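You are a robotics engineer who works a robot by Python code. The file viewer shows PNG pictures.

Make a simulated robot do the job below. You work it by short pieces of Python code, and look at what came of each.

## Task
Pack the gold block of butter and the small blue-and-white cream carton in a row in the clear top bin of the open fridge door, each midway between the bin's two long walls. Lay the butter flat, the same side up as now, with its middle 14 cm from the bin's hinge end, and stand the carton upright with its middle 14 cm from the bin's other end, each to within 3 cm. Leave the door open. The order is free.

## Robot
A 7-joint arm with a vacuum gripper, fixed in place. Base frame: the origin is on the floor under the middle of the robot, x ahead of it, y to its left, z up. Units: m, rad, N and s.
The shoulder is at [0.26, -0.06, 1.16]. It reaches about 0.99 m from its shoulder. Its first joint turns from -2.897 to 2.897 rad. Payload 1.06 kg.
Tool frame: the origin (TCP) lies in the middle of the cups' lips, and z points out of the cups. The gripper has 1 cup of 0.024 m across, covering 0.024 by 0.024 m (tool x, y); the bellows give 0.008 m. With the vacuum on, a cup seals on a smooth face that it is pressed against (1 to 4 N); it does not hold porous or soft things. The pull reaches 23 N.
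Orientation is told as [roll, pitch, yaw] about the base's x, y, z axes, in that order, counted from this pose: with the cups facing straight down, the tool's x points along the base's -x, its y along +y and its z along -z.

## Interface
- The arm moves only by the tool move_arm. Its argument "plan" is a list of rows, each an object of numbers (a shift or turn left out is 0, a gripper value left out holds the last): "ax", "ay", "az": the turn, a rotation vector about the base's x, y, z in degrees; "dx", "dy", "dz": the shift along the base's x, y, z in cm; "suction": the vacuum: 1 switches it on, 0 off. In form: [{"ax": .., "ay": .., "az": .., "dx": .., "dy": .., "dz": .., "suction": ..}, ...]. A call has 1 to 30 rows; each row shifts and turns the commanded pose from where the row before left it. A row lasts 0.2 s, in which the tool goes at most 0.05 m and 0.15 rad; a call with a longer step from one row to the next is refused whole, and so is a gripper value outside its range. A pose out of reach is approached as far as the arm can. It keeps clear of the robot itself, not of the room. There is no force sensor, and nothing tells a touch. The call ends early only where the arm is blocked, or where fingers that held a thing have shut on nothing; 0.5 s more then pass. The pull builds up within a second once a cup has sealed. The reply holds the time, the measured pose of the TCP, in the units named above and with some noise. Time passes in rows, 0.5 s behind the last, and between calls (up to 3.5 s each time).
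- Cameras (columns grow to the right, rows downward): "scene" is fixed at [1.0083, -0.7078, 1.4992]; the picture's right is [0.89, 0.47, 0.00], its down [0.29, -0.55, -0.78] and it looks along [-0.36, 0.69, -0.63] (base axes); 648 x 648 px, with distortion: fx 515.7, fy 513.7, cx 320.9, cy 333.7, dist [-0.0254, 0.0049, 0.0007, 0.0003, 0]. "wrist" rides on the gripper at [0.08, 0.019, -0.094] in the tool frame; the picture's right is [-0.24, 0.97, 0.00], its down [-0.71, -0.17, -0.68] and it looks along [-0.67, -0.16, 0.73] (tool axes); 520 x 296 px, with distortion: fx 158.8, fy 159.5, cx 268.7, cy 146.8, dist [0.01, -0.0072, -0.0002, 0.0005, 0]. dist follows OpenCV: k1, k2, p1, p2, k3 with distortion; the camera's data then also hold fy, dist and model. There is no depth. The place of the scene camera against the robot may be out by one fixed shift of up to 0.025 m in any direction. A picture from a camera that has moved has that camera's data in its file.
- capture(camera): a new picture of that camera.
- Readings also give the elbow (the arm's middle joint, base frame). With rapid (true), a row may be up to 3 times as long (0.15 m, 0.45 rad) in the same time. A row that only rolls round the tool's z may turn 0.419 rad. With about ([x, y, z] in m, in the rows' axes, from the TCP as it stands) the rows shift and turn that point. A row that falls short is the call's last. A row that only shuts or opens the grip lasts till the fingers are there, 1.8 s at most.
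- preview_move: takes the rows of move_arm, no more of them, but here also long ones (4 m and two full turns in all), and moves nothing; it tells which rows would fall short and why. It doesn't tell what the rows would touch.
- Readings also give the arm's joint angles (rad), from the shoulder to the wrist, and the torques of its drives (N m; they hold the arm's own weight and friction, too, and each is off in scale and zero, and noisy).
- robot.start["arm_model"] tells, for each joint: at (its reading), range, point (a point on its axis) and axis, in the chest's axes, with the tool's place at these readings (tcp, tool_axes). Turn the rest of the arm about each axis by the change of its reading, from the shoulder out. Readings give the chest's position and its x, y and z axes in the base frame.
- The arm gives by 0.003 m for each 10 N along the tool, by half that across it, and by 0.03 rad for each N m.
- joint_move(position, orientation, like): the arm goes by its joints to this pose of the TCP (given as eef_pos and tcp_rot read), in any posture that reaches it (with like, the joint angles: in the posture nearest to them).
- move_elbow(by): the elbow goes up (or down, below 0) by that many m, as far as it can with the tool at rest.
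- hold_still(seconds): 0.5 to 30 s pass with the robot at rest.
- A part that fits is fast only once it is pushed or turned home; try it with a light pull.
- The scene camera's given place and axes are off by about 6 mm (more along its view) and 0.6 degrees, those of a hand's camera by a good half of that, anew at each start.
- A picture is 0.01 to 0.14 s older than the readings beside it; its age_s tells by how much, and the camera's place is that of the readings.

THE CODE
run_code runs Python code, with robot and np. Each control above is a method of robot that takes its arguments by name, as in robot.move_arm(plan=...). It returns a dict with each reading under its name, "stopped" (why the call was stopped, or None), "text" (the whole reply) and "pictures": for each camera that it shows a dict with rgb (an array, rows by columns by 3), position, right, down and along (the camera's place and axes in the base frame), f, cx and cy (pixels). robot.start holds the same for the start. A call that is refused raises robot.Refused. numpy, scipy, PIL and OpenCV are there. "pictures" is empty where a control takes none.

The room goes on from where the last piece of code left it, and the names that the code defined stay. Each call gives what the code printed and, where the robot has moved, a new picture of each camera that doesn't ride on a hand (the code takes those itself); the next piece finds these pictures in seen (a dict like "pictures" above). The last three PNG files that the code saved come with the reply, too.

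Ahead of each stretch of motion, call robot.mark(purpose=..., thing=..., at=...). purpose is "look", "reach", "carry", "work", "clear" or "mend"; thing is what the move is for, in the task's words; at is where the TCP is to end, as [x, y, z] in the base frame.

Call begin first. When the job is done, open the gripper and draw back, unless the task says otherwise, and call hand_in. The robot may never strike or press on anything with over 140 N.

Request:
begin()

```text
The code runs in /workdir/runs/start0.
t: 0.0
eef_pos: [0.3861, 0.3531, 1.1569]
tcp_rot: [0.001, 0.001, 0.002]
joint angles: [-1.388, 0.192, 0.052, 2.066, -0.014, 0.883, 1.447]
joint torques: [-0.76, -12.96, -0.83, -6.35, -0.68, 0.25, 0.07]
elbow: [0.2779, 0.0561, 1.5561]
chest position: [0.2609, -0.0, 1.1598]
chest axes: [[1.0, 0.0, -0.0008], [0.0, 1.0, -0.0004], [0.0008, 0.0004, 1.0]]
at 0 s; pictures: scene
```

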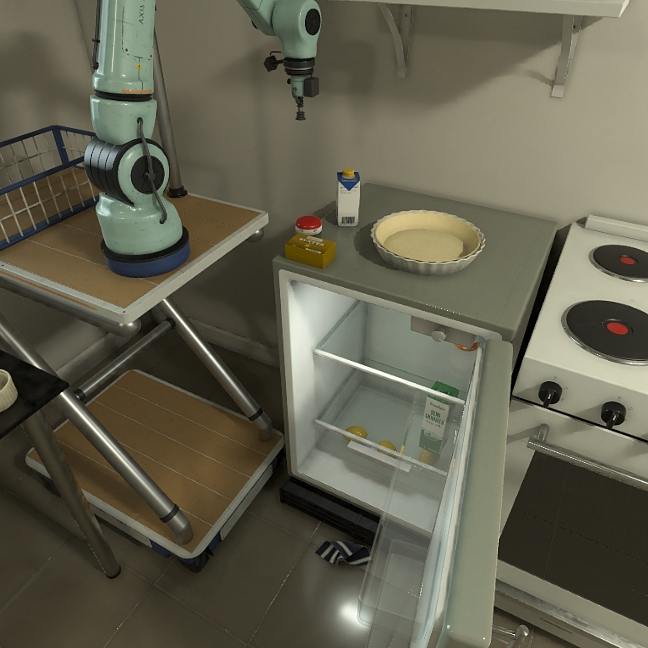

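```python
import pprint, cv2
from PIL import Image
s=robot.start
print({k:v for k,v in s.items() if k!='pictures'})
for k,p in s['pictures'].items():
    print(k,{a:b for a,b in p.items() if a!='rgb'})
w=robot.capture(camera='wrist')
print(w['text'])
p=w['pictures']['wrist'];print({a:b for a,b in p.items() if a!='rgb'})
Image.fromarray(p['rgb']).resize((1560,888),Image.LANCZOS).save('w0.png')
sc=s['pictures']['scene']
im=Image.fromarray(sc['rgb'])
im.crop((260,140,420,300)).resize((1120,1120),Image.LANCZOS).save('s1.png')
im.crop((320,320,560,648)).resize((960,1312),Image.LANCZOS).save('s2.png')
```

```text
{'stopped': None, 'text': 't: 0.0\neef_pos: [0.3861, 0.3531, 1.1569]\ntcp_rot: [0.001, 0.001, 0.002]\njoint angles: [-1.388, 0.192, 0.052, 2.066, -0.014, 0.883, 1.447]\njoint torques: [-0.76, -12.96, -0.83, -6.35, -0.68, 0.25, 0.07]\nelbow: [0.2779, 0.0561, 1.5561]\nchest position: [0.2609, -0.0, 1.1598]\nchest axes: [[1.0, 0.0, -0.0008], [0.0, 1.0, -0.0004], [0.0008, 0.0004, 1.0]]', 't': 0.0, 'eef_pos': [0.3861, 0.3531, 1.1569], 'tcp_rot': [0.001, 0.001, 0.002], 'joint angles': [-1.388, 0.192, 0.052, 2.066, -0.014, 0.883, 1.447], 'joint torques': [-0.76, -12.96, -0.83, -6.35, -0.68, 0.25, 0.07], 'elbow': [0.2779, 0.0561, 1.5561], 'chest position': [0.2609, -0.0, 1.1598], 'chest axes': [[1.0, 0.0, -0.0008], [0.0, 1.0, -0.0004], [0.0008, 0.0004, 1.0]], 'arm_model': {'at': [-1.38806, 0.19216, 0.05201, 2.06664, -0.01326, 0.88296, 1.44758], 'range': [[-2.86234, 2.86234], [-1.46608, 2.05949], [-2.56563, 2.56563], [0.03491, 2.56563], [-2.86234, 2.86234], [-2.00713, 2.00713], [-3.00197, 3.00197]], 'point': [[-0.0008, -0.0604, -0.1495], [-0.0009, -0.0605, 0.0005], [0.0033, -0.0372, 0.1223], [0.0181, 0.0555, 0.3988], [0.0329, 0.1703, 0.355], [0.1244, 0.3532, 0.1969], [0.1245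, 0.3532, 0.1269]], 'axis': [[0.0008, 0.0004, -1.0], [-0.9833, 0.1817, -0.0007], [0.0339, 0.1874, 0.9817], [-0.9913, 0.1313, 0.0092], [0.0957, 0.7671, -0.6344], [-0.9924, 0.1229, -0.0011], [0.0011, 0.0004, -1.0]], 'slides': [False, False, False, False, False, False, False], 'tcp': [0.1246, 0.3533, -0.0011], 'tool_axes': [[-1.0, -0.0001, -0.0011], [-0.0001, 1.0, 0.0004], [0.0011, 0.0004, -1.0]]}}
scene {'position': array([ 1.0083, -0.7078,  1.4992]), 'right': array([0.8851, 0.4655, 0.    ]), 'down': array([ 0.2913, -0.5539, -0.78  ]), 'along': array([-0.3631,  0.6903, -0.6258]), 'f': 515.7, 'cx': 320.9, 'cy': 333.7, 'fy': 513.7, 'dist': array([-0.0254,  0.0049,  0.0007,  0.0003,  0.    ]), 'model': 'radial', 'age_s': 0.096}
wrist {'position': array([0.3072, 0.3743, 1.2503]), 'right': array([ 2.356e-01,  9.719e-01, -9.000e-04]), 'down': array([ 0.7079, -0.171 ,  0.6853]), 'along': array([ 0.6659, -0.162 , -0.7283]), 'f': 158.8, 'cx': 268.7, 'cy': 146.8, 'fy': 159.5, 'dist': array([ 0.01  , -0.0072, -0.0002,  0.0005,  0.    ]), 'model': 'radial', 'age_s': 0.1}
taken
{'position': array([0.3072, 0.3743, 1.2503]), 'right': array([ 2.356e-01,  9.719e-01, -9.000e-04]), 'down': array([ 0.7079, -0.171 ,  0.6853]), 'along': array([ 0.6659, -0.162 , -0.7283]), 'f': 158.8, 'cx': 268.7, 'cy': 146.8, 'fy': 159.5, 'dist': array([ 0.01  , -0.0072, -0.0002,  0.0005,  0.    ]), 'model': 'radial', 'age_s': 0.1}
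at 0 s; pictures: w0.png, s1.png, s2.png
```

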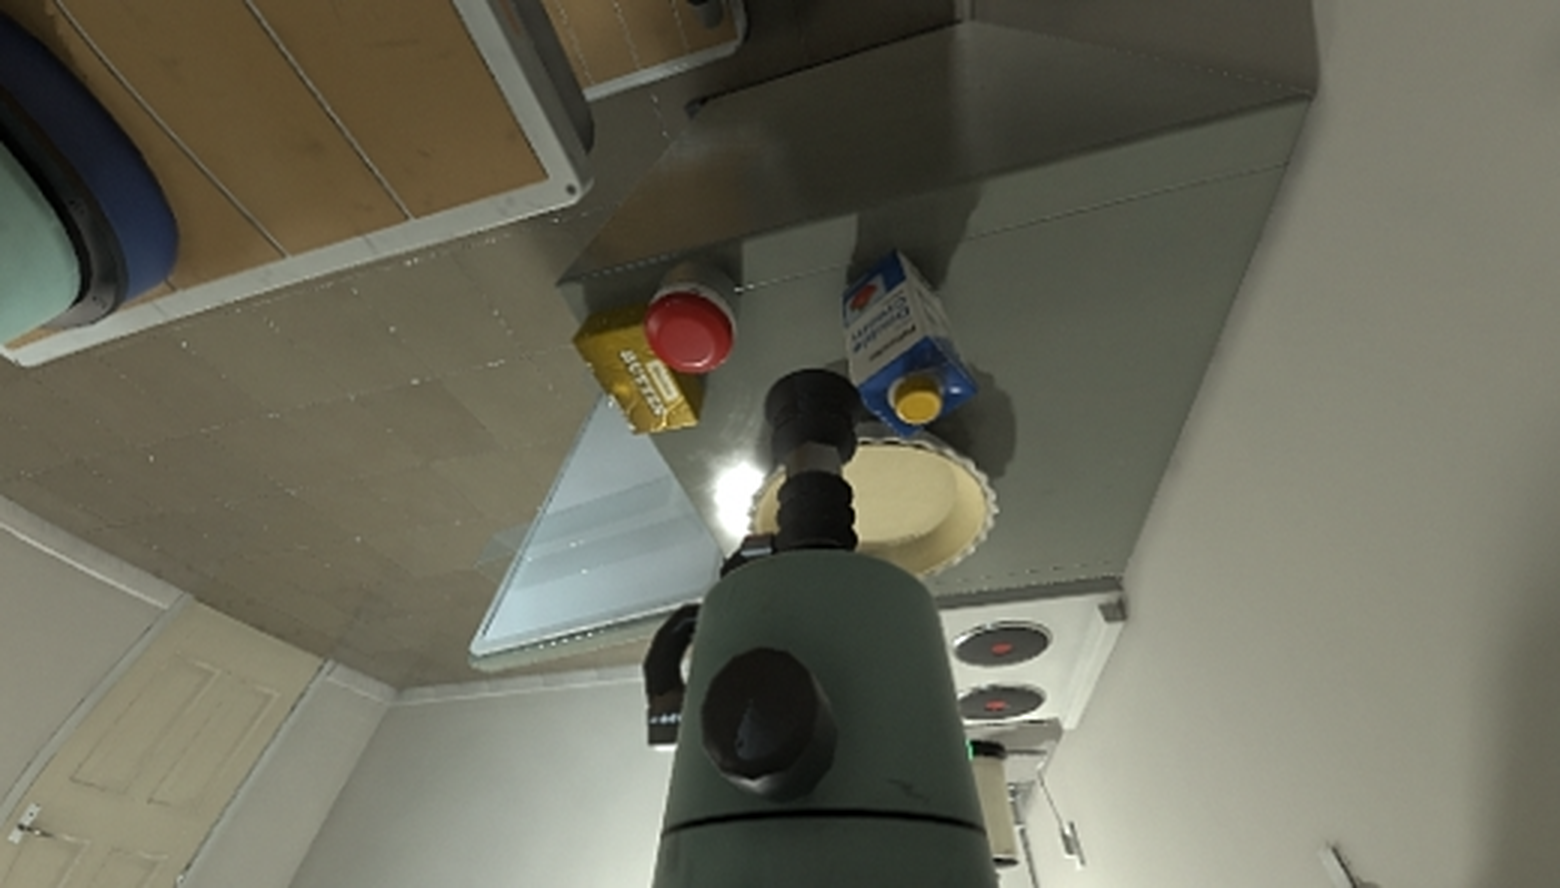

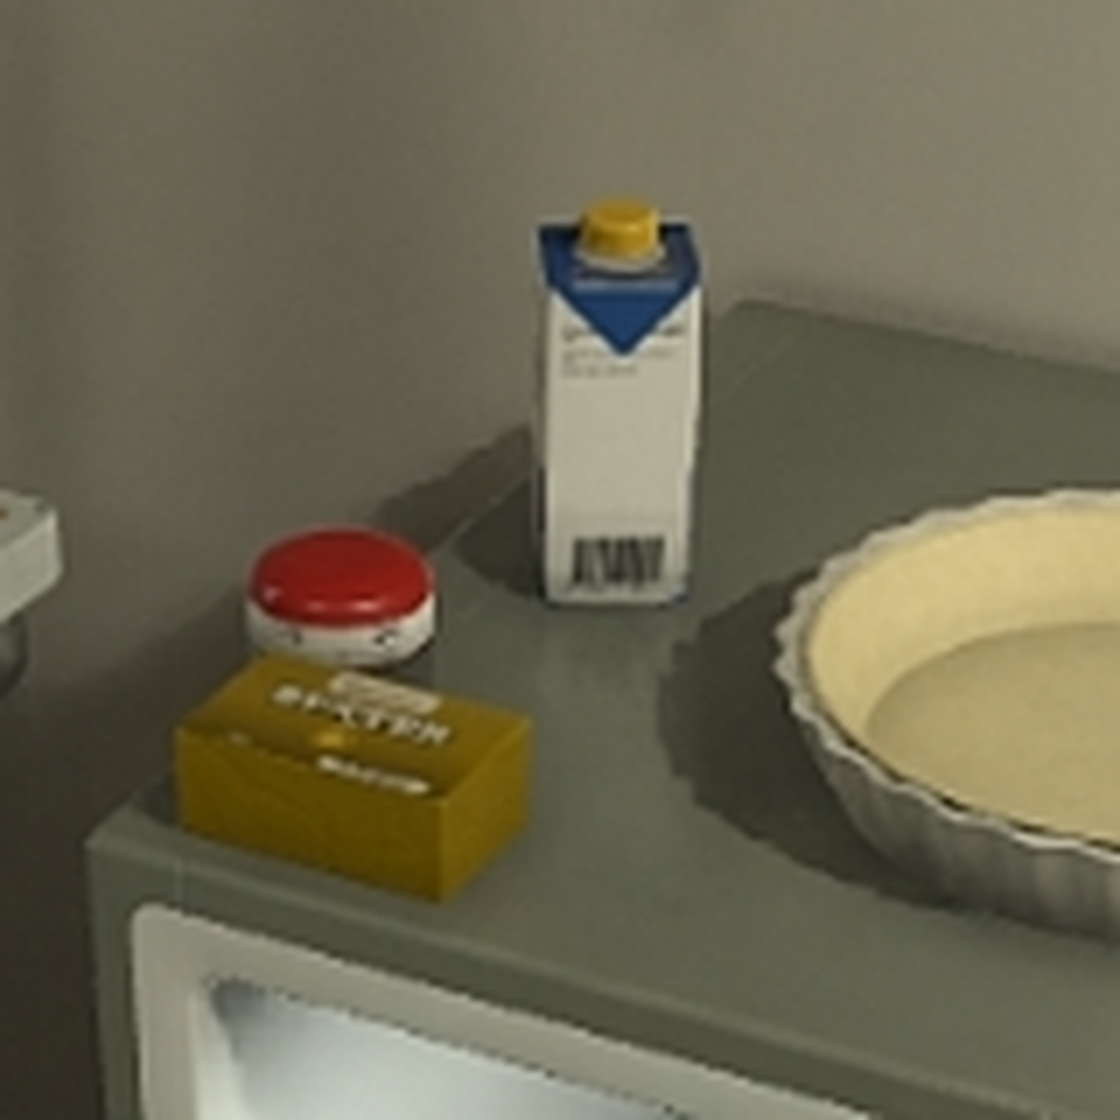

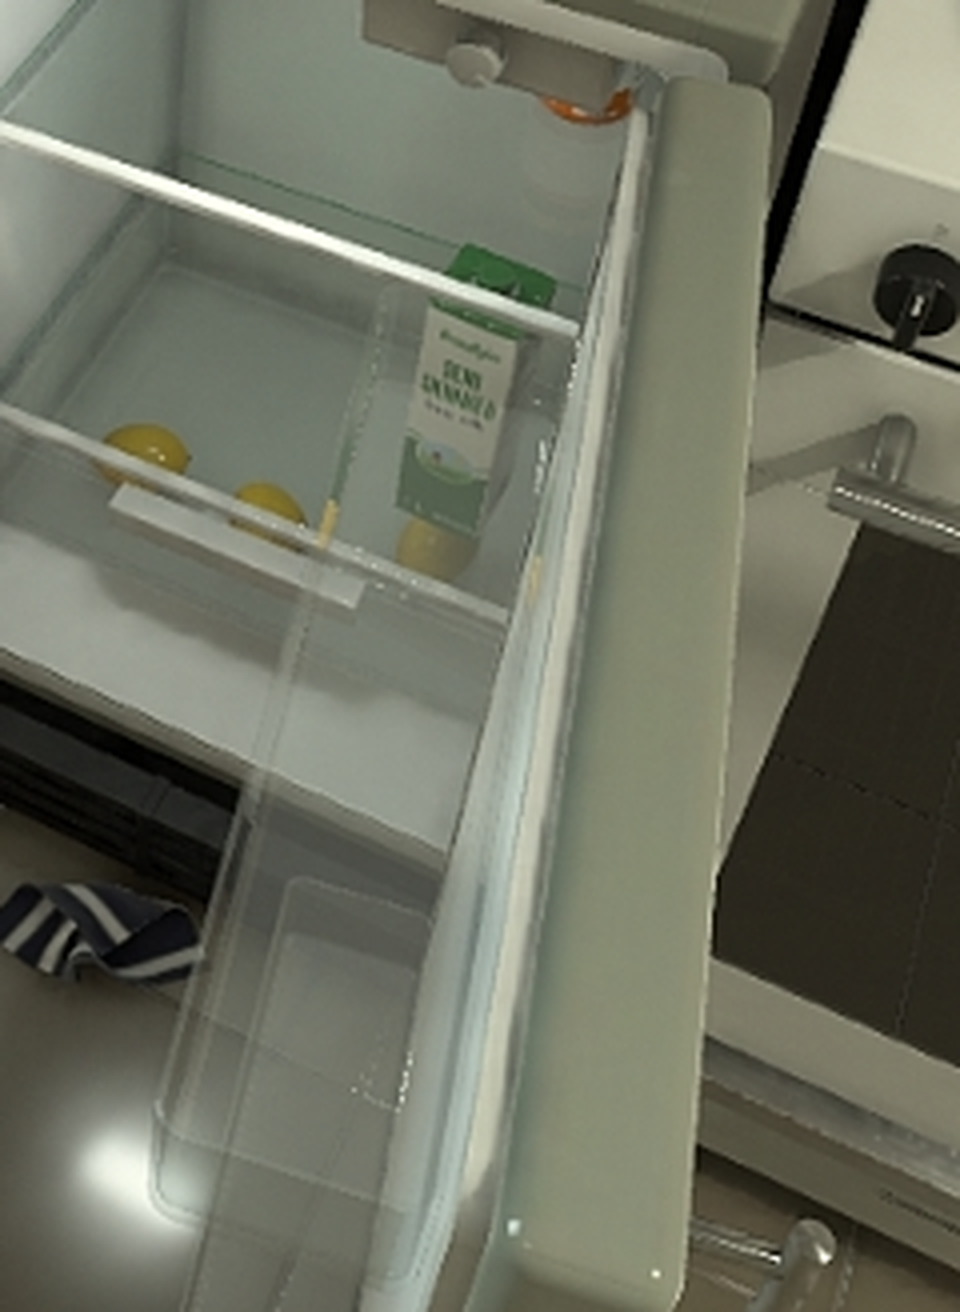

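```python
def avg(cam,n=8):
    ps=[robot.capture(camera=cam)['pictures'][cam] for i in range(n)]
    p=dict(ps[-1]); p['rgb']=np.mean([q['rgb'].astype(float) for q in ps],0)
    for k in ['position','right','down','along']:
        p[k]=np.mean([q[k] for q in ps],0)
    return p
def KD(p): return np.array([[p['f'],0,p['cx']],[0,p['fy'],p['cy']],[0,0,1.]]),np.array(p['dist'],float)
def Rm(p):
    R=np.array([p['right'],p['down'],p['along']],float).T
    u,s_,vt=np.linalg.svd(R); return u@vt
def ray(p,uv):
    K,D=KD(p); n=cv2.undistortPoints(np.array([[uv]],float),K,D)[0,0]
    d=Rm(p)@np.array([n[0],n[1],1]); return np.array(p['position'],float),d/np.linalg.norm(d)
def atz(p,uv,z):
    o,d=ray(p,uv); return o+d*(z-o[2])/d[2]
def proj(p,X):
    K,D=KD(p); X=np.atleast_2d(np.array(X,float)); Y=(X-p['position'])@Rm(p)
    return cv2.projectPoints(Y,np.zeros(3),np.zeros(3),K,D)[0][:,0]
def tri(obs):
    A=np.zeros((3,3));b=np.zeros(3);rs=[ray(p,uv) for p,uv in obs]
    for o,d in rs:
        M=np.eye(3)-np.outer(d,d);A+=M;b+=M@o
    X=np.linalg.solve(A,b)
    return X,[round(float(np.linalg.norm(np.cross(X-o,d))),4) for o,d in rs]
from PIL import ImageDraw
def crop(p,box,sc,name,grid=10,gain=None,pts=None,lines=None):
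    a=p['rgb'].astype(float)[box[1]:box[3],box[0]:box[2]]
    if gain=='auto':
        lo,hi=np.percentile(a,1),np.percentile(a,99.5); a=(a-lo)/(hi-lo)*255
    a=np.clip(a,0,255).astype(np.uint8)
    if gain=='clahe':
        l=cv2.cvtColor(a,cv2.COLOR_RGB2LAB); l[...,0]=cv2.createCLAHE(4,(3,3)).apply(l[...,0]); a=cv2.cvtColor(l,cv2.COLOR_LAB2RGB)
    im=Image.fromarray(a).resize((a.shape[1]*sc,a.shape[0]*sc),Image.BICUBIC)
    d=ImageDraw.Draw(im)
    T=lambda q:((q[0]-box[0]+.5)*sc,(q[1]-box[1]+.5)*sc)
    if grid:
        for u in range((box[0]//grid+1)*grid,box[2],grid):
            x=T((u,0))[0]; d.line([(x,0),(x,8)],fill='yellow'); d.text((x-8,10),str(u),fill='yellow')
            for v in range((box[1]//grid+1)*grid,box[3],grid):
                x,y=T((u,v)); d.ellipse([x-1,y-1,x+1,y+1],fill='cyan')
        for v in range((box[1]//grid+1)*grid,box[3],grid):
            y=T((0,v))[1]; d.line([(0,y),(8,y)],fill='yellow'); d.text((10,y-5),str(v),fill='yellow')
    if pts is not None:
        for q in pts:
            x,y=T(q); d.ellipse([x-3,y-3,x+3,y+3],outline='red')
    if lines is not None:
        for L in lines:
            d.line([T(q) for q in L],fill='red')
    im.save(name)
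S0=avg('scene',12);W0=avg('wrist',12)
crop(S0,(270,155,380,280),10,'a.png')
crop(W0,(175,70,340,160),9,'b.png',gain='auto')
crop(S0,(340,370,500,648),5,'c.png',gain='clahe',grid=20)
```

```text
at 0 s; pictures: a.png, b.png, c.png
```

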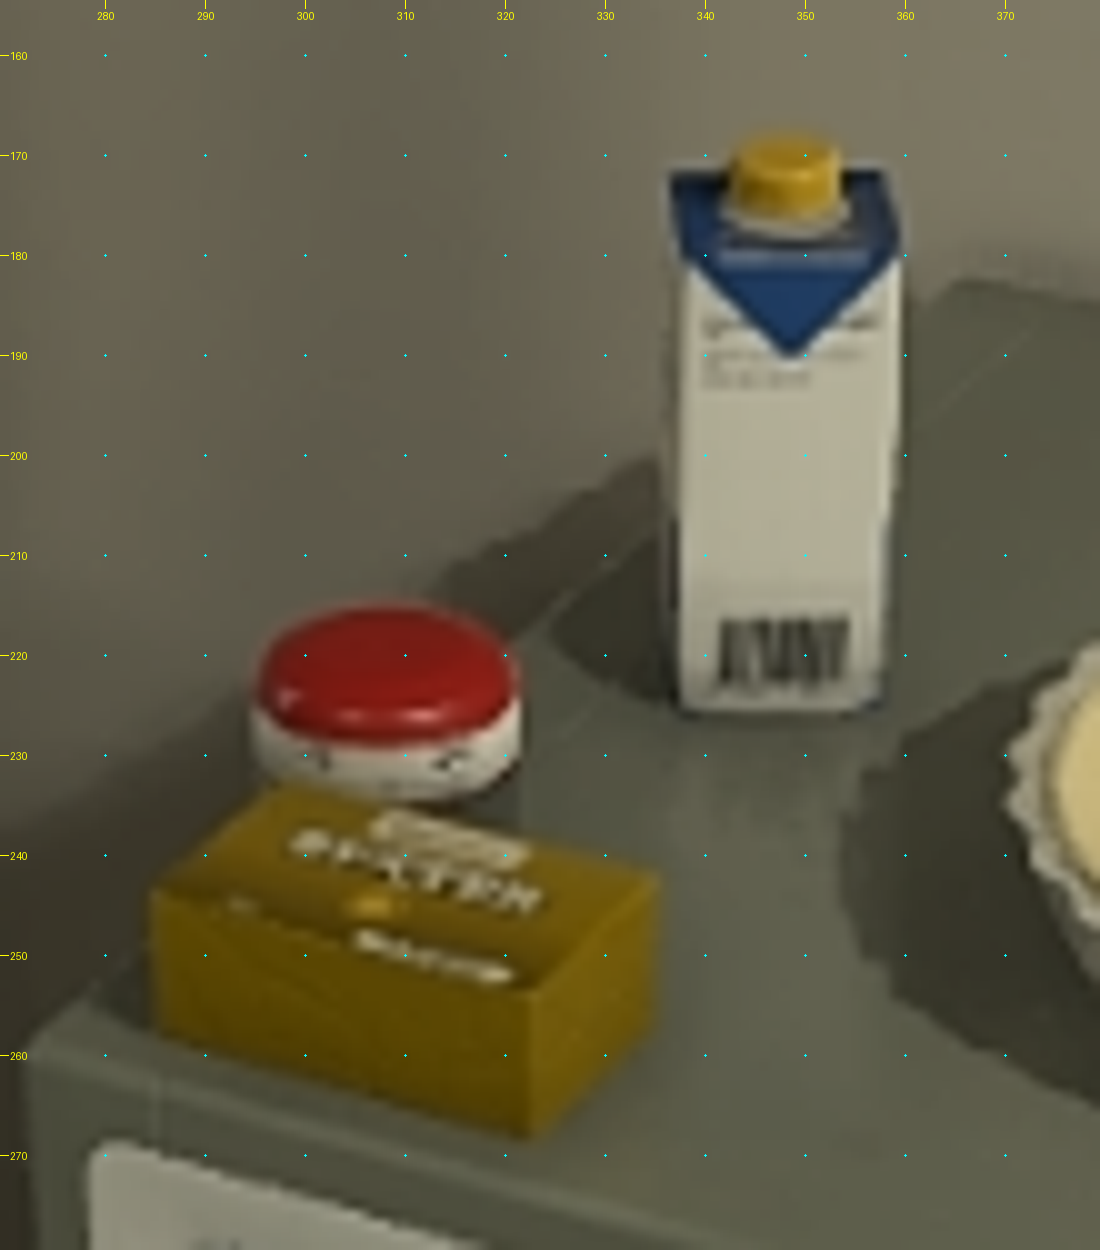

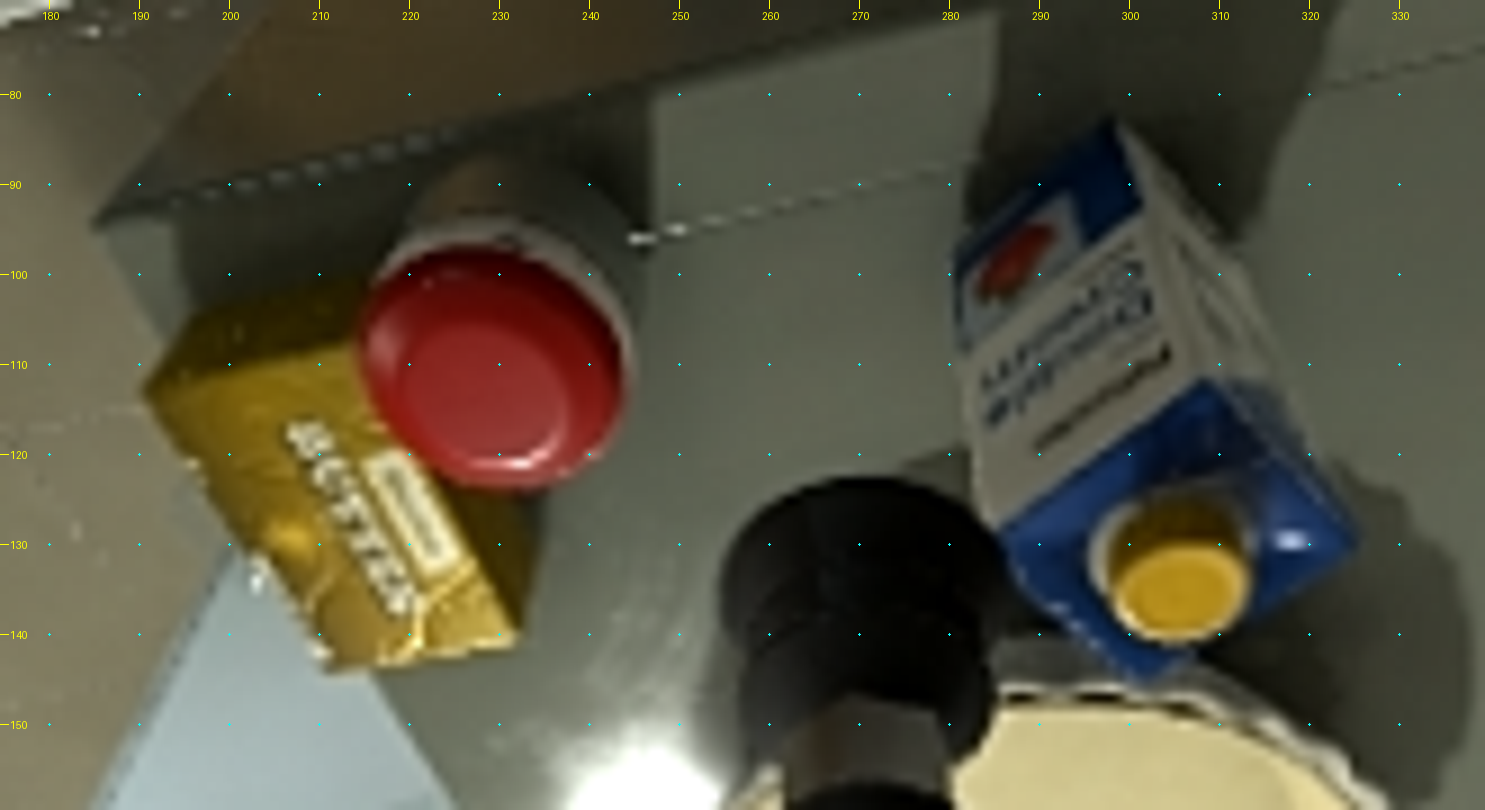

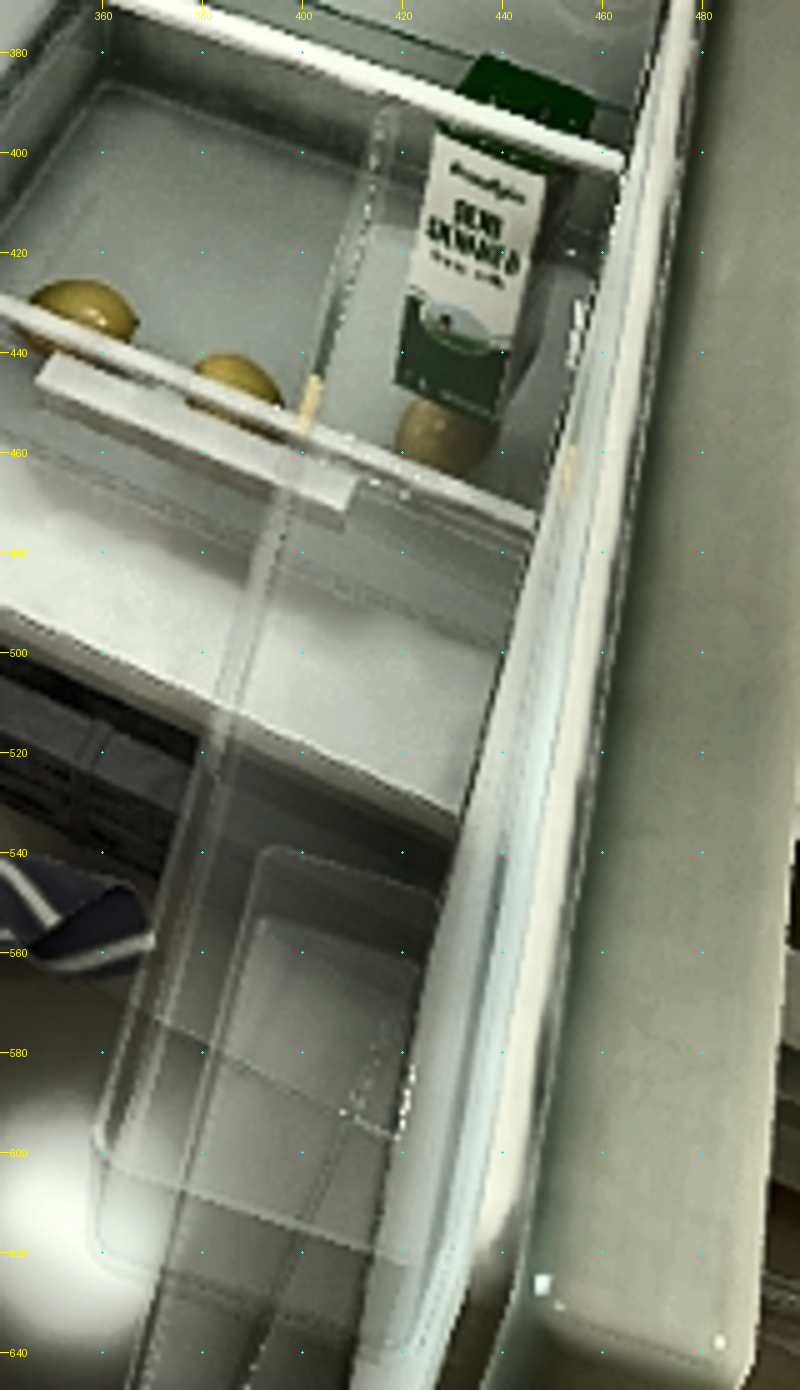

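```python
pairs={
'cap':((348.2,169.8),(305.3,135.3)),
'b_near_left(-x,-y)':((284.5,243.3),(190.3,113)),
'b(+x,-y)':((322.8,253.5),(211,144.5)),
'b(+x,+y)':((335.6,242),(232.2,141)),
'c top -x-y':((337.7,180.3),(285.5,129)),
'c top -x+y':((336.3,171.6),(309,111.3)),
'c top +x+y':((358,171.4),(325.5,130)),
'c top +x-y':((359.7,180),(301,145.5)),
'fridge -x-y':((272,259.5),(184.7,94.3)),
'fridge -x+y':((365,182.5),(436.5,31.5)),
'fridge +x+y':((558,222),(373,191.5)),
}
for k,(a,b) in pairs.items(): print(k,*tri([(S0,a),(W0,b)]))
print(proj(S0,[0.3861,0.3531,1.1569]),proj(W0,[0.3861,0.3531,1.1569]))
crop(S0,(255,30,335,130),10,'a.png')
crop(W0,(145,120,255,230),11,'b.png',gain='clahe')
crop(S0,(260,170,580,400),4,'c.png',grid=20)
```

```text
cap [0.49898486 0.39688082 1.03118101] [0.0029, 0.0029]
b_near_left(-x,-y) [0.45495358 0.15935897 0.93661215] [0.0047, 0.0047]
b(+x,-y) [0.55337003 0.1579567  0.93658628] [0.0039, 0.0039]
b(+x,+y) [0.55518539 0.21750743 0.93614938] [0.0035, 0.0035]
c top -x-y [0.48806742 0.36368508 1.01533595] [0.0021, 0.0021]
c top -x+y [0.46125513 0.40861717 1.01607746] [0.003, 0.003]
c top +x+y [0.50827588 0.43563723 1.01562146] [0.0027, 0.0027]
c top +x-y [0.53529977 0.38721122 1.01636991] [0.0021, 0.0021]
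fridge -x-y [0.42690461 0.14605965 0.89445273] [0.0051, 0.0051]
fridge -x+y [0.42953753 0.67194469 0.88582419] [0.0032, 0.0032]
fridge +x+y [0.98487144 0.65810893 0.89323183] [0.0008, 0.0008]
[[296.06038006 115.02022886]] [[266.21910467 140.97536614]]
at 0 s; pictures: a.png, b.png, c.png
```

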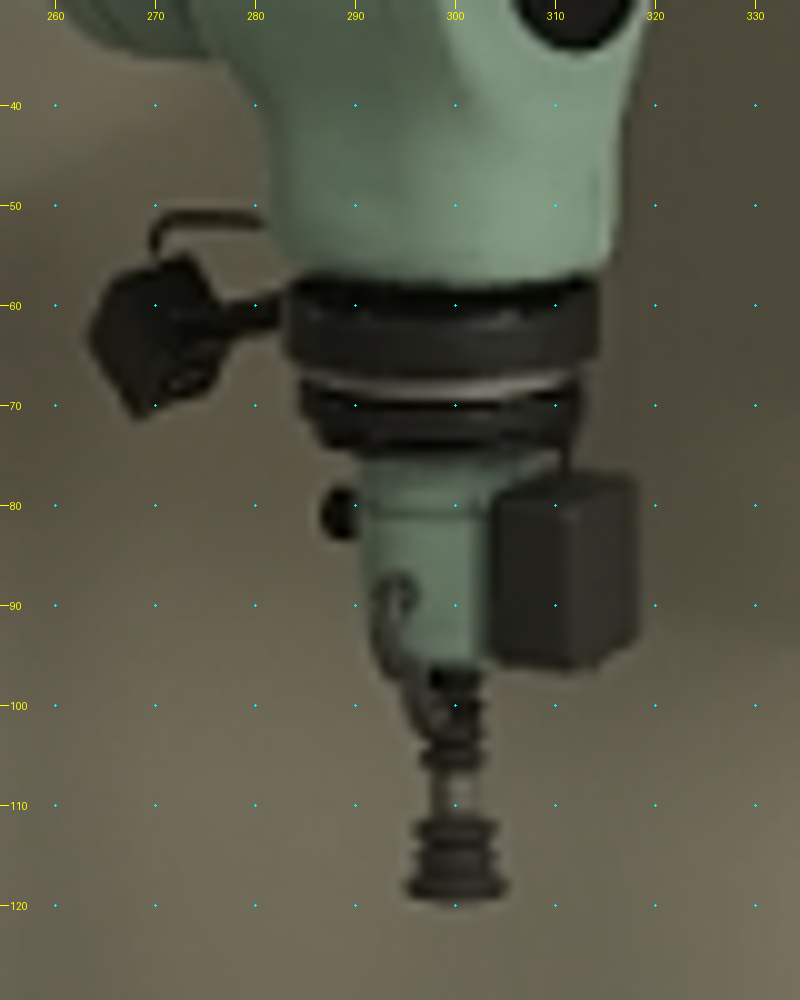

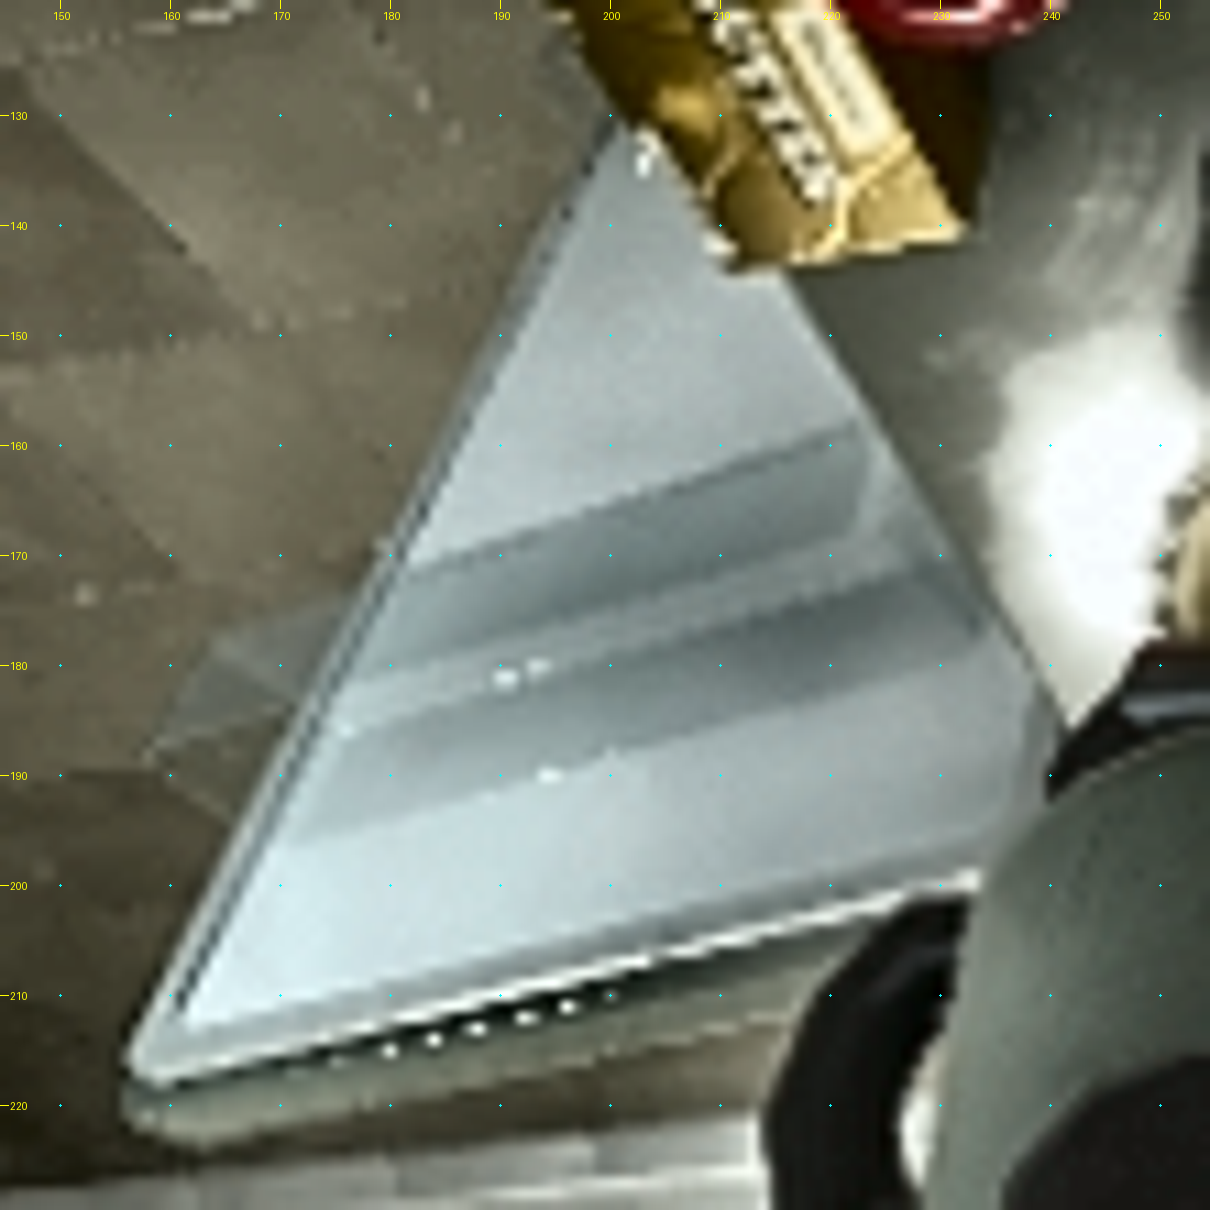

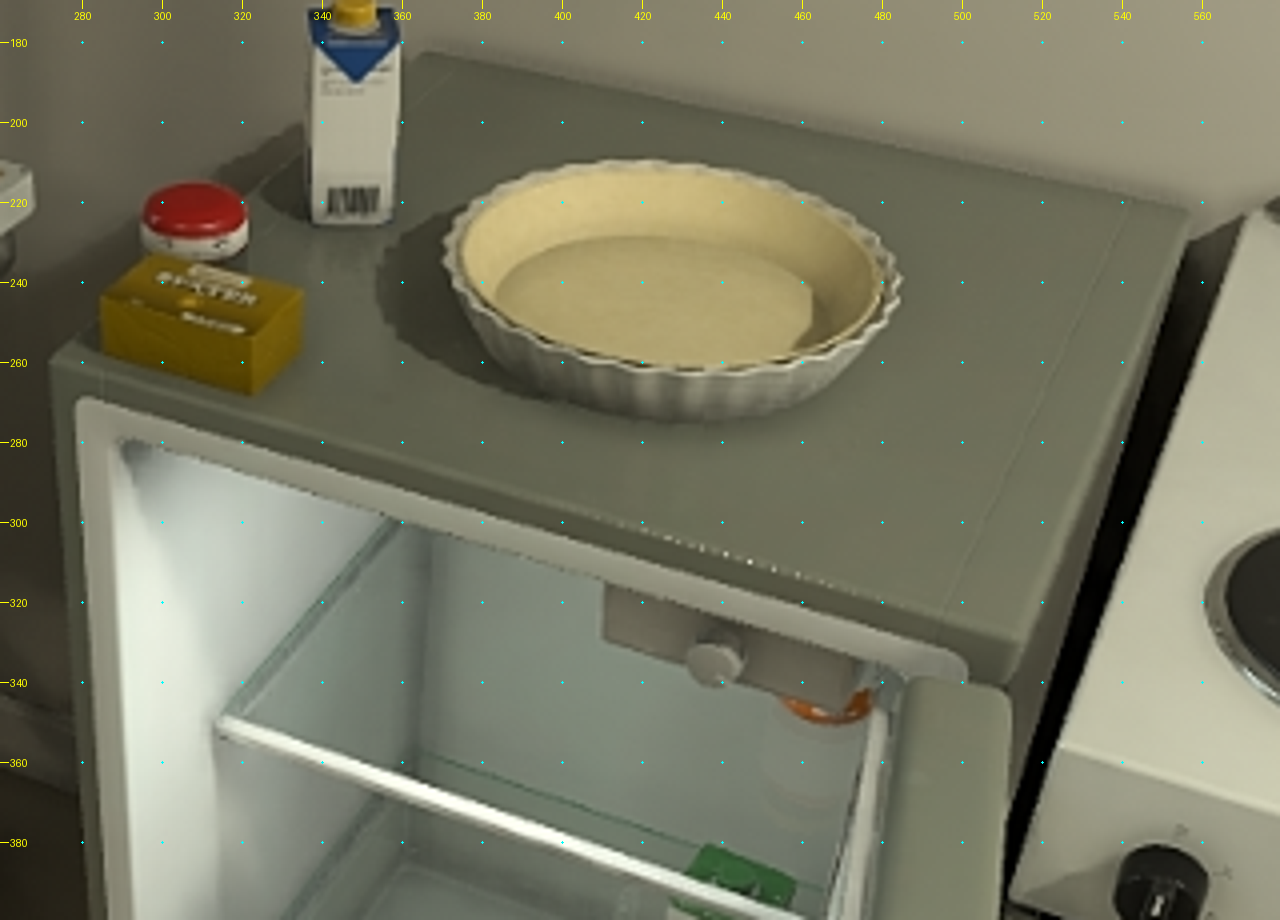

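```python
pairs2={
'bin free outer top':((357.5,599),(157.5,188.3)),
'bin free outer bot':((357.5,620),(164,177.5)),
'door top free inner':((445,629),(156,220)),
'door top free outer':((490,643),(162,223.5)),
'gasket top free':((436,618),(157,217)),
}
for k,(a,b) in pairs2.items(): print(k,*tri([(S0,a),(W0,b)]))
crop(S0,(385,375,485,485),11,'a.png',gain='clahe')
crop(S0,(345,540,465,648),10,'b.png',gain='clahe')
```

```text
bin free outer top [ 0.90405949 -0.3989993   0.7704901 ] [0.0011, 0.0011]
bin free outer bot [ 0.9054766  -0.39721665  0.69911797] [0.0001, 0.0001]
door top free inner [ 1.02125508 -0.43391668  0.89007089] [0.0019, 0.0019]
door top free outer [ 1.06699259 -0.42818641  0.89293506] [0.0004, 0.0004]
gasket top free [ 1.00861094 -0.42288498  0.88025552] [0.0017, 0.0017]
at 0 s; pictures: a.png, b.png
```

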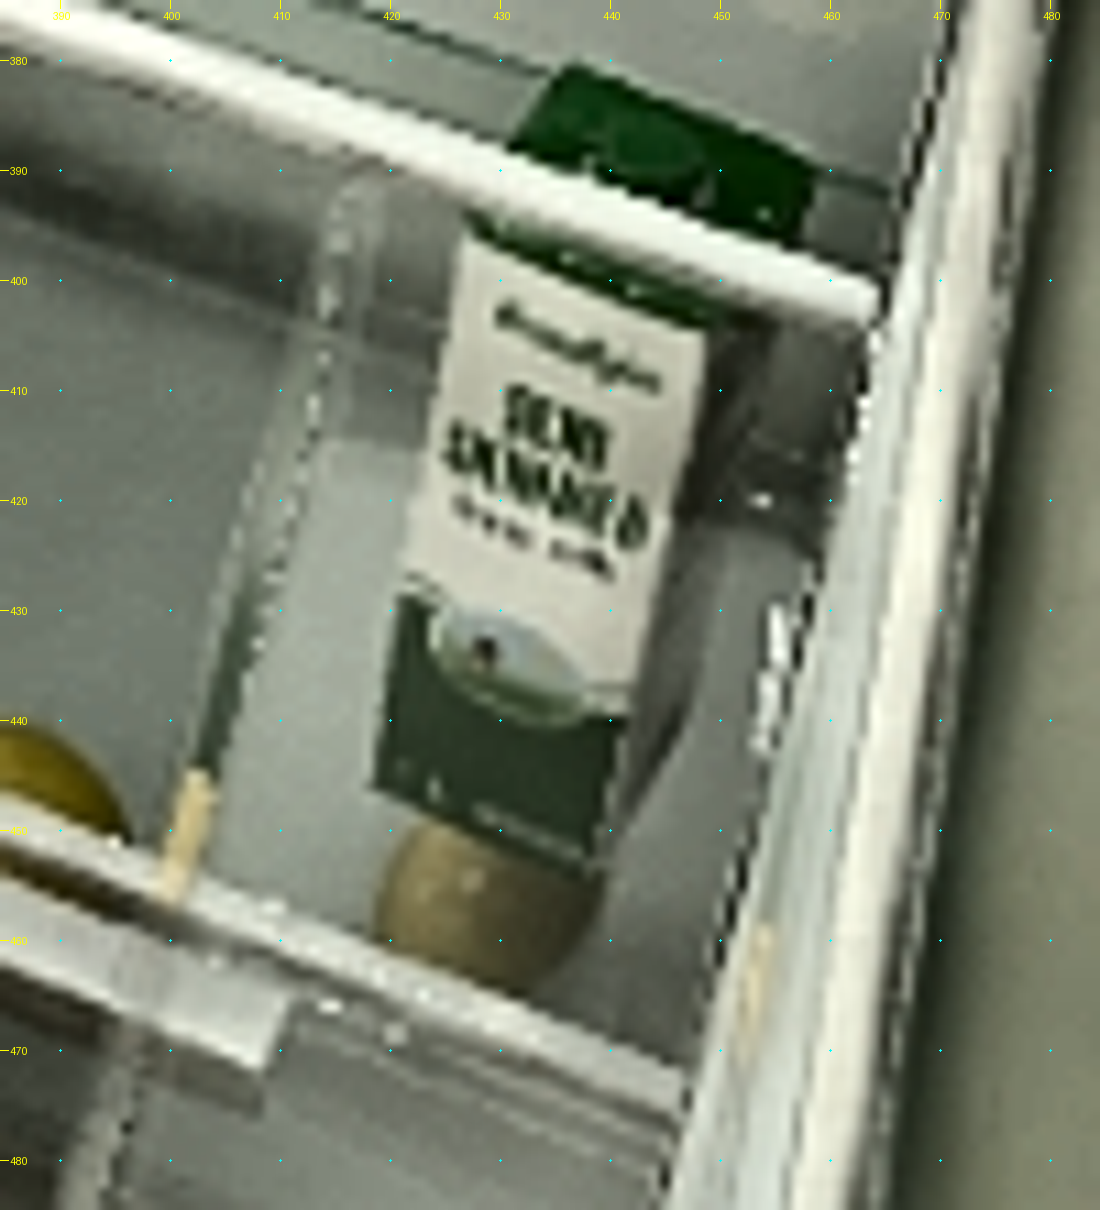

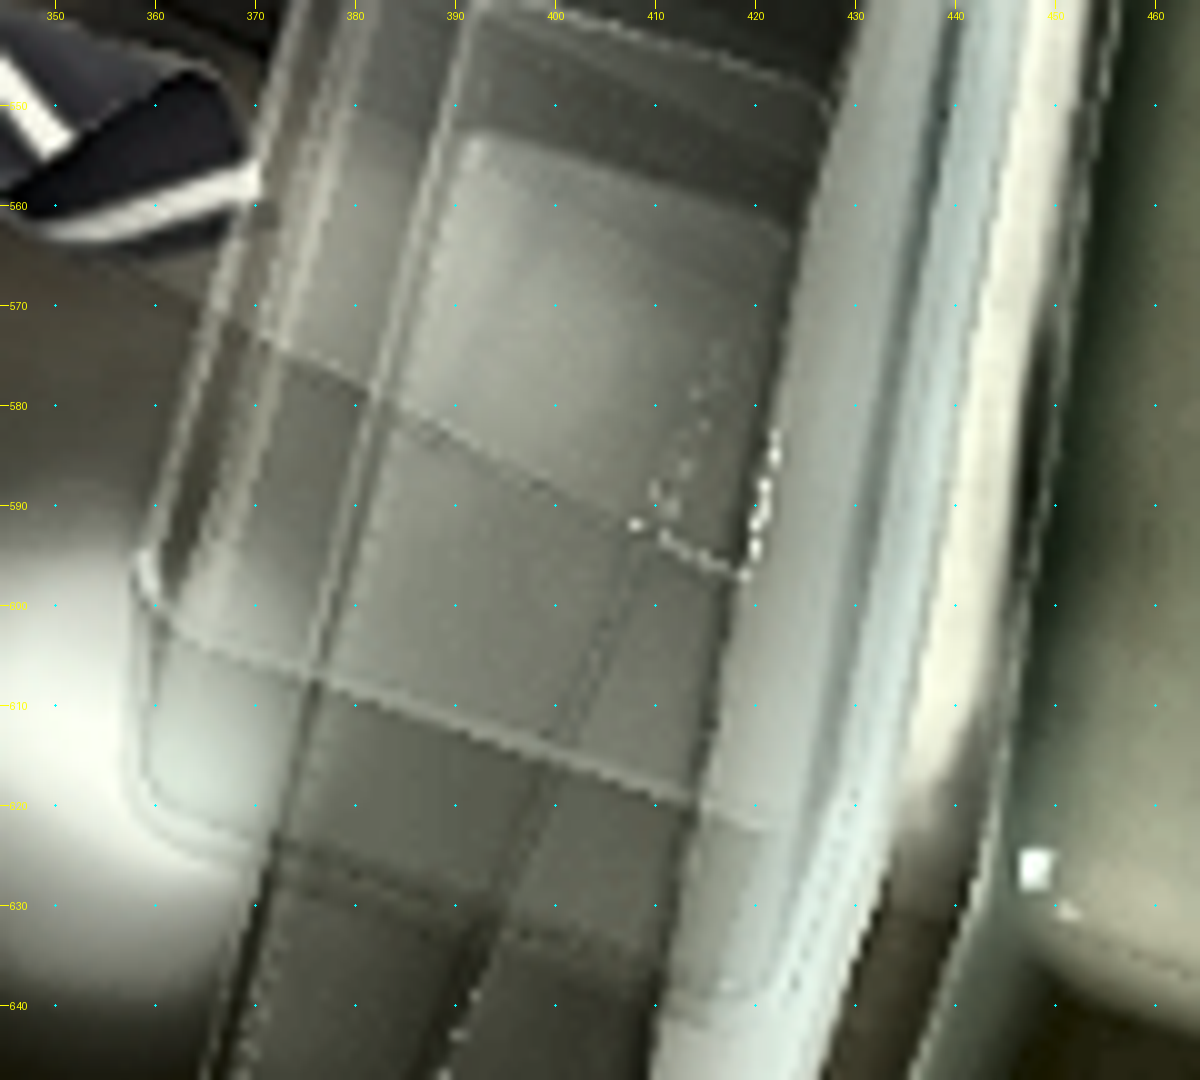

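```python
np.set_printoptions(precision=4,suppress=True)
for n,uv,z in [('rim hinge outer',(416,389),.77),('rim outer a',(402,442),.77),('rim outer b',(373.5,545),.77),('rim outer c',(359.5,594),.77),('rim free a',(365,604),.77),('rim free b',(420,622),.77),
 ('floor hinge outer',(414.5,414.5),.703),('floor hinge inner',(455,423),.703),('floor free a',(365,624),.70),('floor free b',(417,640),.70),('floor in a',(421,590),.70),('floor in b',(454.5,437),.70),('rim inner refl',(453,465),.77),('rim outer refl',(401.5,450),.77),
 ('door top in a',(485,341),.893),('door top in b',(446,626),.893),('door top out a',(512.5,345),.893),('door top out b',(491,640),.893),('gasket a',(479,348),.88),('gasket b',(438,612),.88),('liner a',(469,380),.86),('liner b',(414,620),.86)]:
    print(n,atz(S0,uv,z))
```

```text
rim hinge outer [0.8353 0.0283 0.77  ]
rim outer a [ 0.8586 -0.1112  0.77  ]
rim outer b [ 0.8911 -0.3159  0.77  ]
rim outer c [ 0.9027 -0.3919  0.77  ]
rim free a [ 0.915  -0.4008  0.77  ]
rim free b [ 0.9897 -0.3883  0.77  ]
floor hinge outer [0.8419 0.0236 0.703 ]
floor hinge inner [0.9228 0.0398 0.703 ]
floor free a [ 0.9177 -0.3975  0.7   ]
floor free b [ 0.9924 -0.383   0.7   ]
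floor in a [ 0.9736 -0.3124  0.7   ]
floor in b [0.9321 0.0063 0.7   ]
rim inner refl [ 0.9543 -0.1179  0.77  ]
rim outer refl [ 0.8643 -0.1285  0.77  ]
door top in a [0.9353 0.0831 0.893 ]
door top in b [ 1.0198 -0.433   0.893 ]
door top out a [0.983  0.0951 0.893 ]
door top out b [ 1.0675 -0.4244  0.893 ]
gasket a [0.9289 0.0743 0.88  ]
gasket b [ 1.0072 -0.4165  0.88  ]
liner a [0.9329 0.0031 0.86  ]
liner b [ 0.985  -0.4289  0.86  ]
at 0 s; pictures: none, as the robot has not moved
```

```python
for i in range(3):
    w=robot.capture(camera='wrist'); p=w['pictures']['wrist']; print({k:v for k,v in w.items() if k not in('pictures',)},p['position'],p['along'],p['right'])
tcp=np.array(s['eef_pos'])
th=np.linspace(0,2*np.pi,60)
circ=lambda c,r:np.array([c[0]+r*np.cos(th),c[1]+r*np.sin(th),c[2]+0*th]).T
Wg=dict(W0);Wg['rgb']=255*(W0['rgb']/255)**0.45
crop(Wg,(235,110,305,200),13,'a.png',lines=[proj(W0,circ(tcp,.012)),proj(W0,[tcp,tcp+[0,0,.05]])])
```

```text
{'stopped': None, 'text': 'taken', 'taken': ''} [0.3072 0.3743 1.2503] [ 0.6659 -0.162  -0.7283] [ 0.2356  0.9719 -0.0009]
{'stopped': None, 'text': 'taken', 'taken': ''} [0.3072 0.3743 1.2503] [ 0.6659 -0.162  -0.7283] [ 0.2356  0.9719 -0.0009]
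{'stopped': None, 'text': 'taken', 'taken': ''} [0.3072 0.3743 1.2503] [ 0.6659 -0.162  -0.7283] [ 0.2356  0.9719 -0.0009]
at 0 s; pictures: a.png
```

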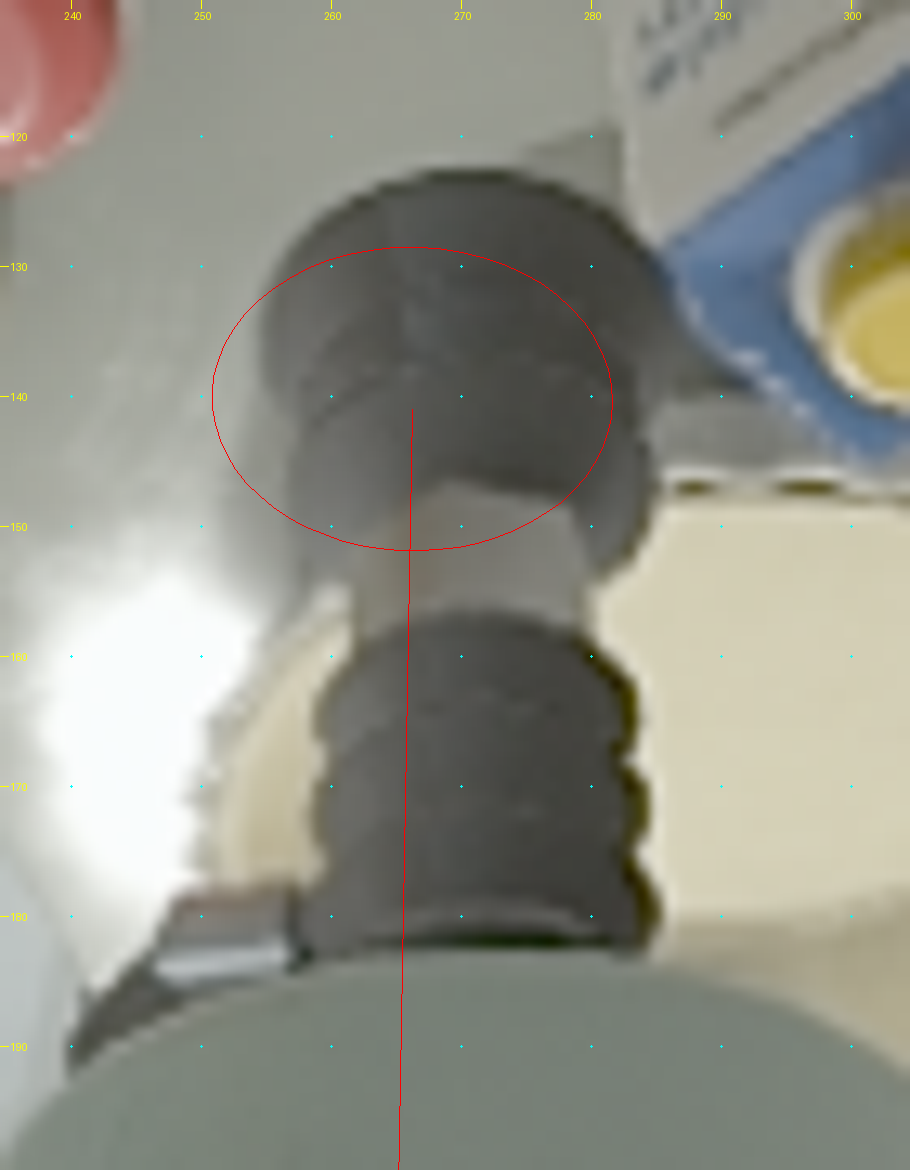

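```python
from scipy.optimize import least_squares
from scipy.spatial.transform import Rotation as Ro
def corr(p,c):
    q=dict(p);R=Rm(p);q['position']=np.array(p['position'])+R@c[:3];R2=R@Ro.from_rotvec(c[3:6]).as_matrix()
    q['right'],q['down'],q['along']=R2.T;return q
views={'S0':S0,'W0':W0}
obs={}
for k,(a,b) in list(pairs.items())+list(pairs2.items()):
    sg=1.5 if ('fridge' in k or 'door' in k or 'gasket' in k or 'bin' in k) else .5
    obs[k]=[('S0',a,sg),('W0',b,sg)]
known=[('S0',tcp,(300.1,118.4),.5),('W0',tcp,(270.4,135.2),1.3)]
level=[['b_near_left(-x,-y)','b(+x,-y)','b(+x,+y)'],['c top -x-y','c top -x+y','c top +x+y','c top +x-y'],['fridge -x-y','fridge -x+y','fridge +x+y']]
def BA(verbose=True):
    names=list(obs)
    X0=[tri([(views[v],uv) for v,uv,_ in obs[k]])[0] for k in names]
    def cams(x): return {v:corr(p,x[:6] if v[0]=='S' else x[6:12]) for v,p in views.items()}
    def f(x):
        C=cams(x);X=dict(zip(names,x[12:].reshape(-1,3)));r=[x[:3]/.011,x[3:6]/.007,x[6:9]/.003,x[9:12]/.004]
        for k in names:
            for v,uv,sg in obs[k]: r.append((proj(C[v],X[k])[0]-uv)/sg)
        for v,P,uv,sg in known: r.append((proj(C[v],P)[0]-uv)/sg)
        for L in level:
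            z=np.array([X[k][2] for k in L]);r.append((z-z.mean())/.0005)
        return np.concatenate(r)
    R=least_squares(f,np.r_[np.zeros(12),np.ravel(X0)],x_scale=.001)
    sd=np.sqrt(np.diag(np.linalg.inv(R.jac.T@R.jac)));x=R.x;C=cams(x);X=dict(zip(names,x[12:].reshape(-1,3)))
    if verbose:
        print('cost',R.cost,len(R.fun)-len(x),x[:6],x[6:12])
        for i,k in enumerate(names): print(k,X[k],sd[12+3*i:15+3*i],[ (v,np.round(proj(C[v],X[k])[0]-uv,1).tolist()) for v,uv,_ in obs[k]])
        for v,P,uv,sg in known: print(v,proj(C[v],P)[0]-uv)
    return x[:6],x[6:12],X,C
cS,cW,X,C=BA()
for n,uv in [('cl',(337.5,225.6)),('cr',(357.6,225.6))]:
    P=X['c top -x-y' if n=='cl' else 'c top +x-y'];o,d=ray(C['S0'],uv);t=((P-o)[:2]@d[:2])/(d[:2]@d[:2]);print(n,o+t*d)
for n,uv in [('b(+x,-y)',(323,268.7)),('b_near_left(-x,-y)',(285.2,258))]:
    P=X[n];o,d=ray(C['S0'],uv);t=((P-o)[:2]@d[:2])/(d[:2]@d[:2]);print(n,o+t*d)
```

```text
cost 4.674676325767157 30 [-0.0005 -0.0056 -0.0027  0.0005 -0.0072 -0.001 ] [-0.0026  0.0041  0.0005 -0.0009 -0.0013  0.002 ]
cap [0.4928 0.391  1.0409] [0.0017 0.0014 0.0018] [('S0', [-0.2, 0.2]), ('W0', [0.1, 0.2])]
b_near_left(-x,-y) [0.4511 0.1572 0.9446] [0.0018 0.0024 0.0023] [('S0', [-0.1, -0.0]), ('W0', [0.1, 0.1])]
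b(+x,-y) [0.5482 0.1565 0.9446] [0.0022 0.0025 0.0023] [('S0', [-0.1, 0.0]), ('W0', [0.1, 0.1])]
b(+x,+y) [0.5497 0.2153 0.9447] [0.0022 0.0022 0.0023] [('S0', [-0.0, 0.0]), ('W0', [0.0, 0.0])]
c top -x-y [0.4823 0.3589 1.0257] [0.0016 0.0014 0.0017] [('S0', [0.3, -0.5]), ('W0', [-0.2, -0.1])]
c top -x+y [0.4563 0.4022 1.0259] [0.0015 0.0015 0.0017] [('S0', [0.1, 0.2]), ('W0', [-0.0, -0.1])]
c top +x+y [0.5021 0.4283 1.0258] [0.0017 0.0016 0.0017] [('S0', [-0.2, 0.2]), ('W0', [0.1, 0.1])]
c top +x-y [0.5289 0.3819 1.0258] [0.0019 0.0015 0.0017] [('S0', [0.1, -0.0]), ('W0', [-0.0, -0.1])]
fridge -x-y [0.4235 0.1434 0.9025] [0.0031 0.0039 0.0035] [('S0', [-0.2, -0.0]), ('W0', [0.1, 0.1])]
fridge -x+y [0.4261 0.6539 0.9025] [0.0028 0.0047 0.0035] [('S0', [-0.1, -0.3]), ('W0', [-0.0, 0.1])]
fridge +x+y [0.9739 0.6478 0.9025] [0.0063 0.0067 0.0035] [('S0', [0.0, 0.3]), ('W0', [0.1, -0.2])]
bin free outer top [ 0.8977 -0.3995  0.7756] [0.0059 0.0073 0.0082] [('S0', [0.3, -0.0]), ('W0', [-0.8, -0.6])]
bin free outer bot [ 0.8999 -0.3976  0.7052] [0.006  0.0074 0.0092] [('S0', [0.1, -0.0]), ('W0', [-0.4, -0.3])]
door top free inner [ 1.015  -0.4341  0.8944] [0.0064 0.0076 0.0075] [('S0', [0.2, -0.1]), ('W0', [-0.6, -0.6])]
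door top free outer [ 1.0623 -0.4273  0.8985] [0.0068 0.0076 0.0076] [('S0', [-0.0, 0.0]), ('W0', [0.0, 0.0])]
gasket top free [ 1.0024 -0.423   0.8847] [0.0063 0.0075 0.0075] [('S0', [0.2, -0.1]), ('W0', [-0.6, -0.5])]
S0 [ 0.141  -0.0894]
W0 [-0.6417  0.3483]
cl [0.483  0.3593 0.9052]
cr [0.5285 0.3817 0.9059]
b(+x,-y) [0.5488 0.1568 0.9063]
b_near_left(-x,-y) [0.4512 0.1572 0.9068]
at 0 s; pictures: none, as the robot has not moved
```

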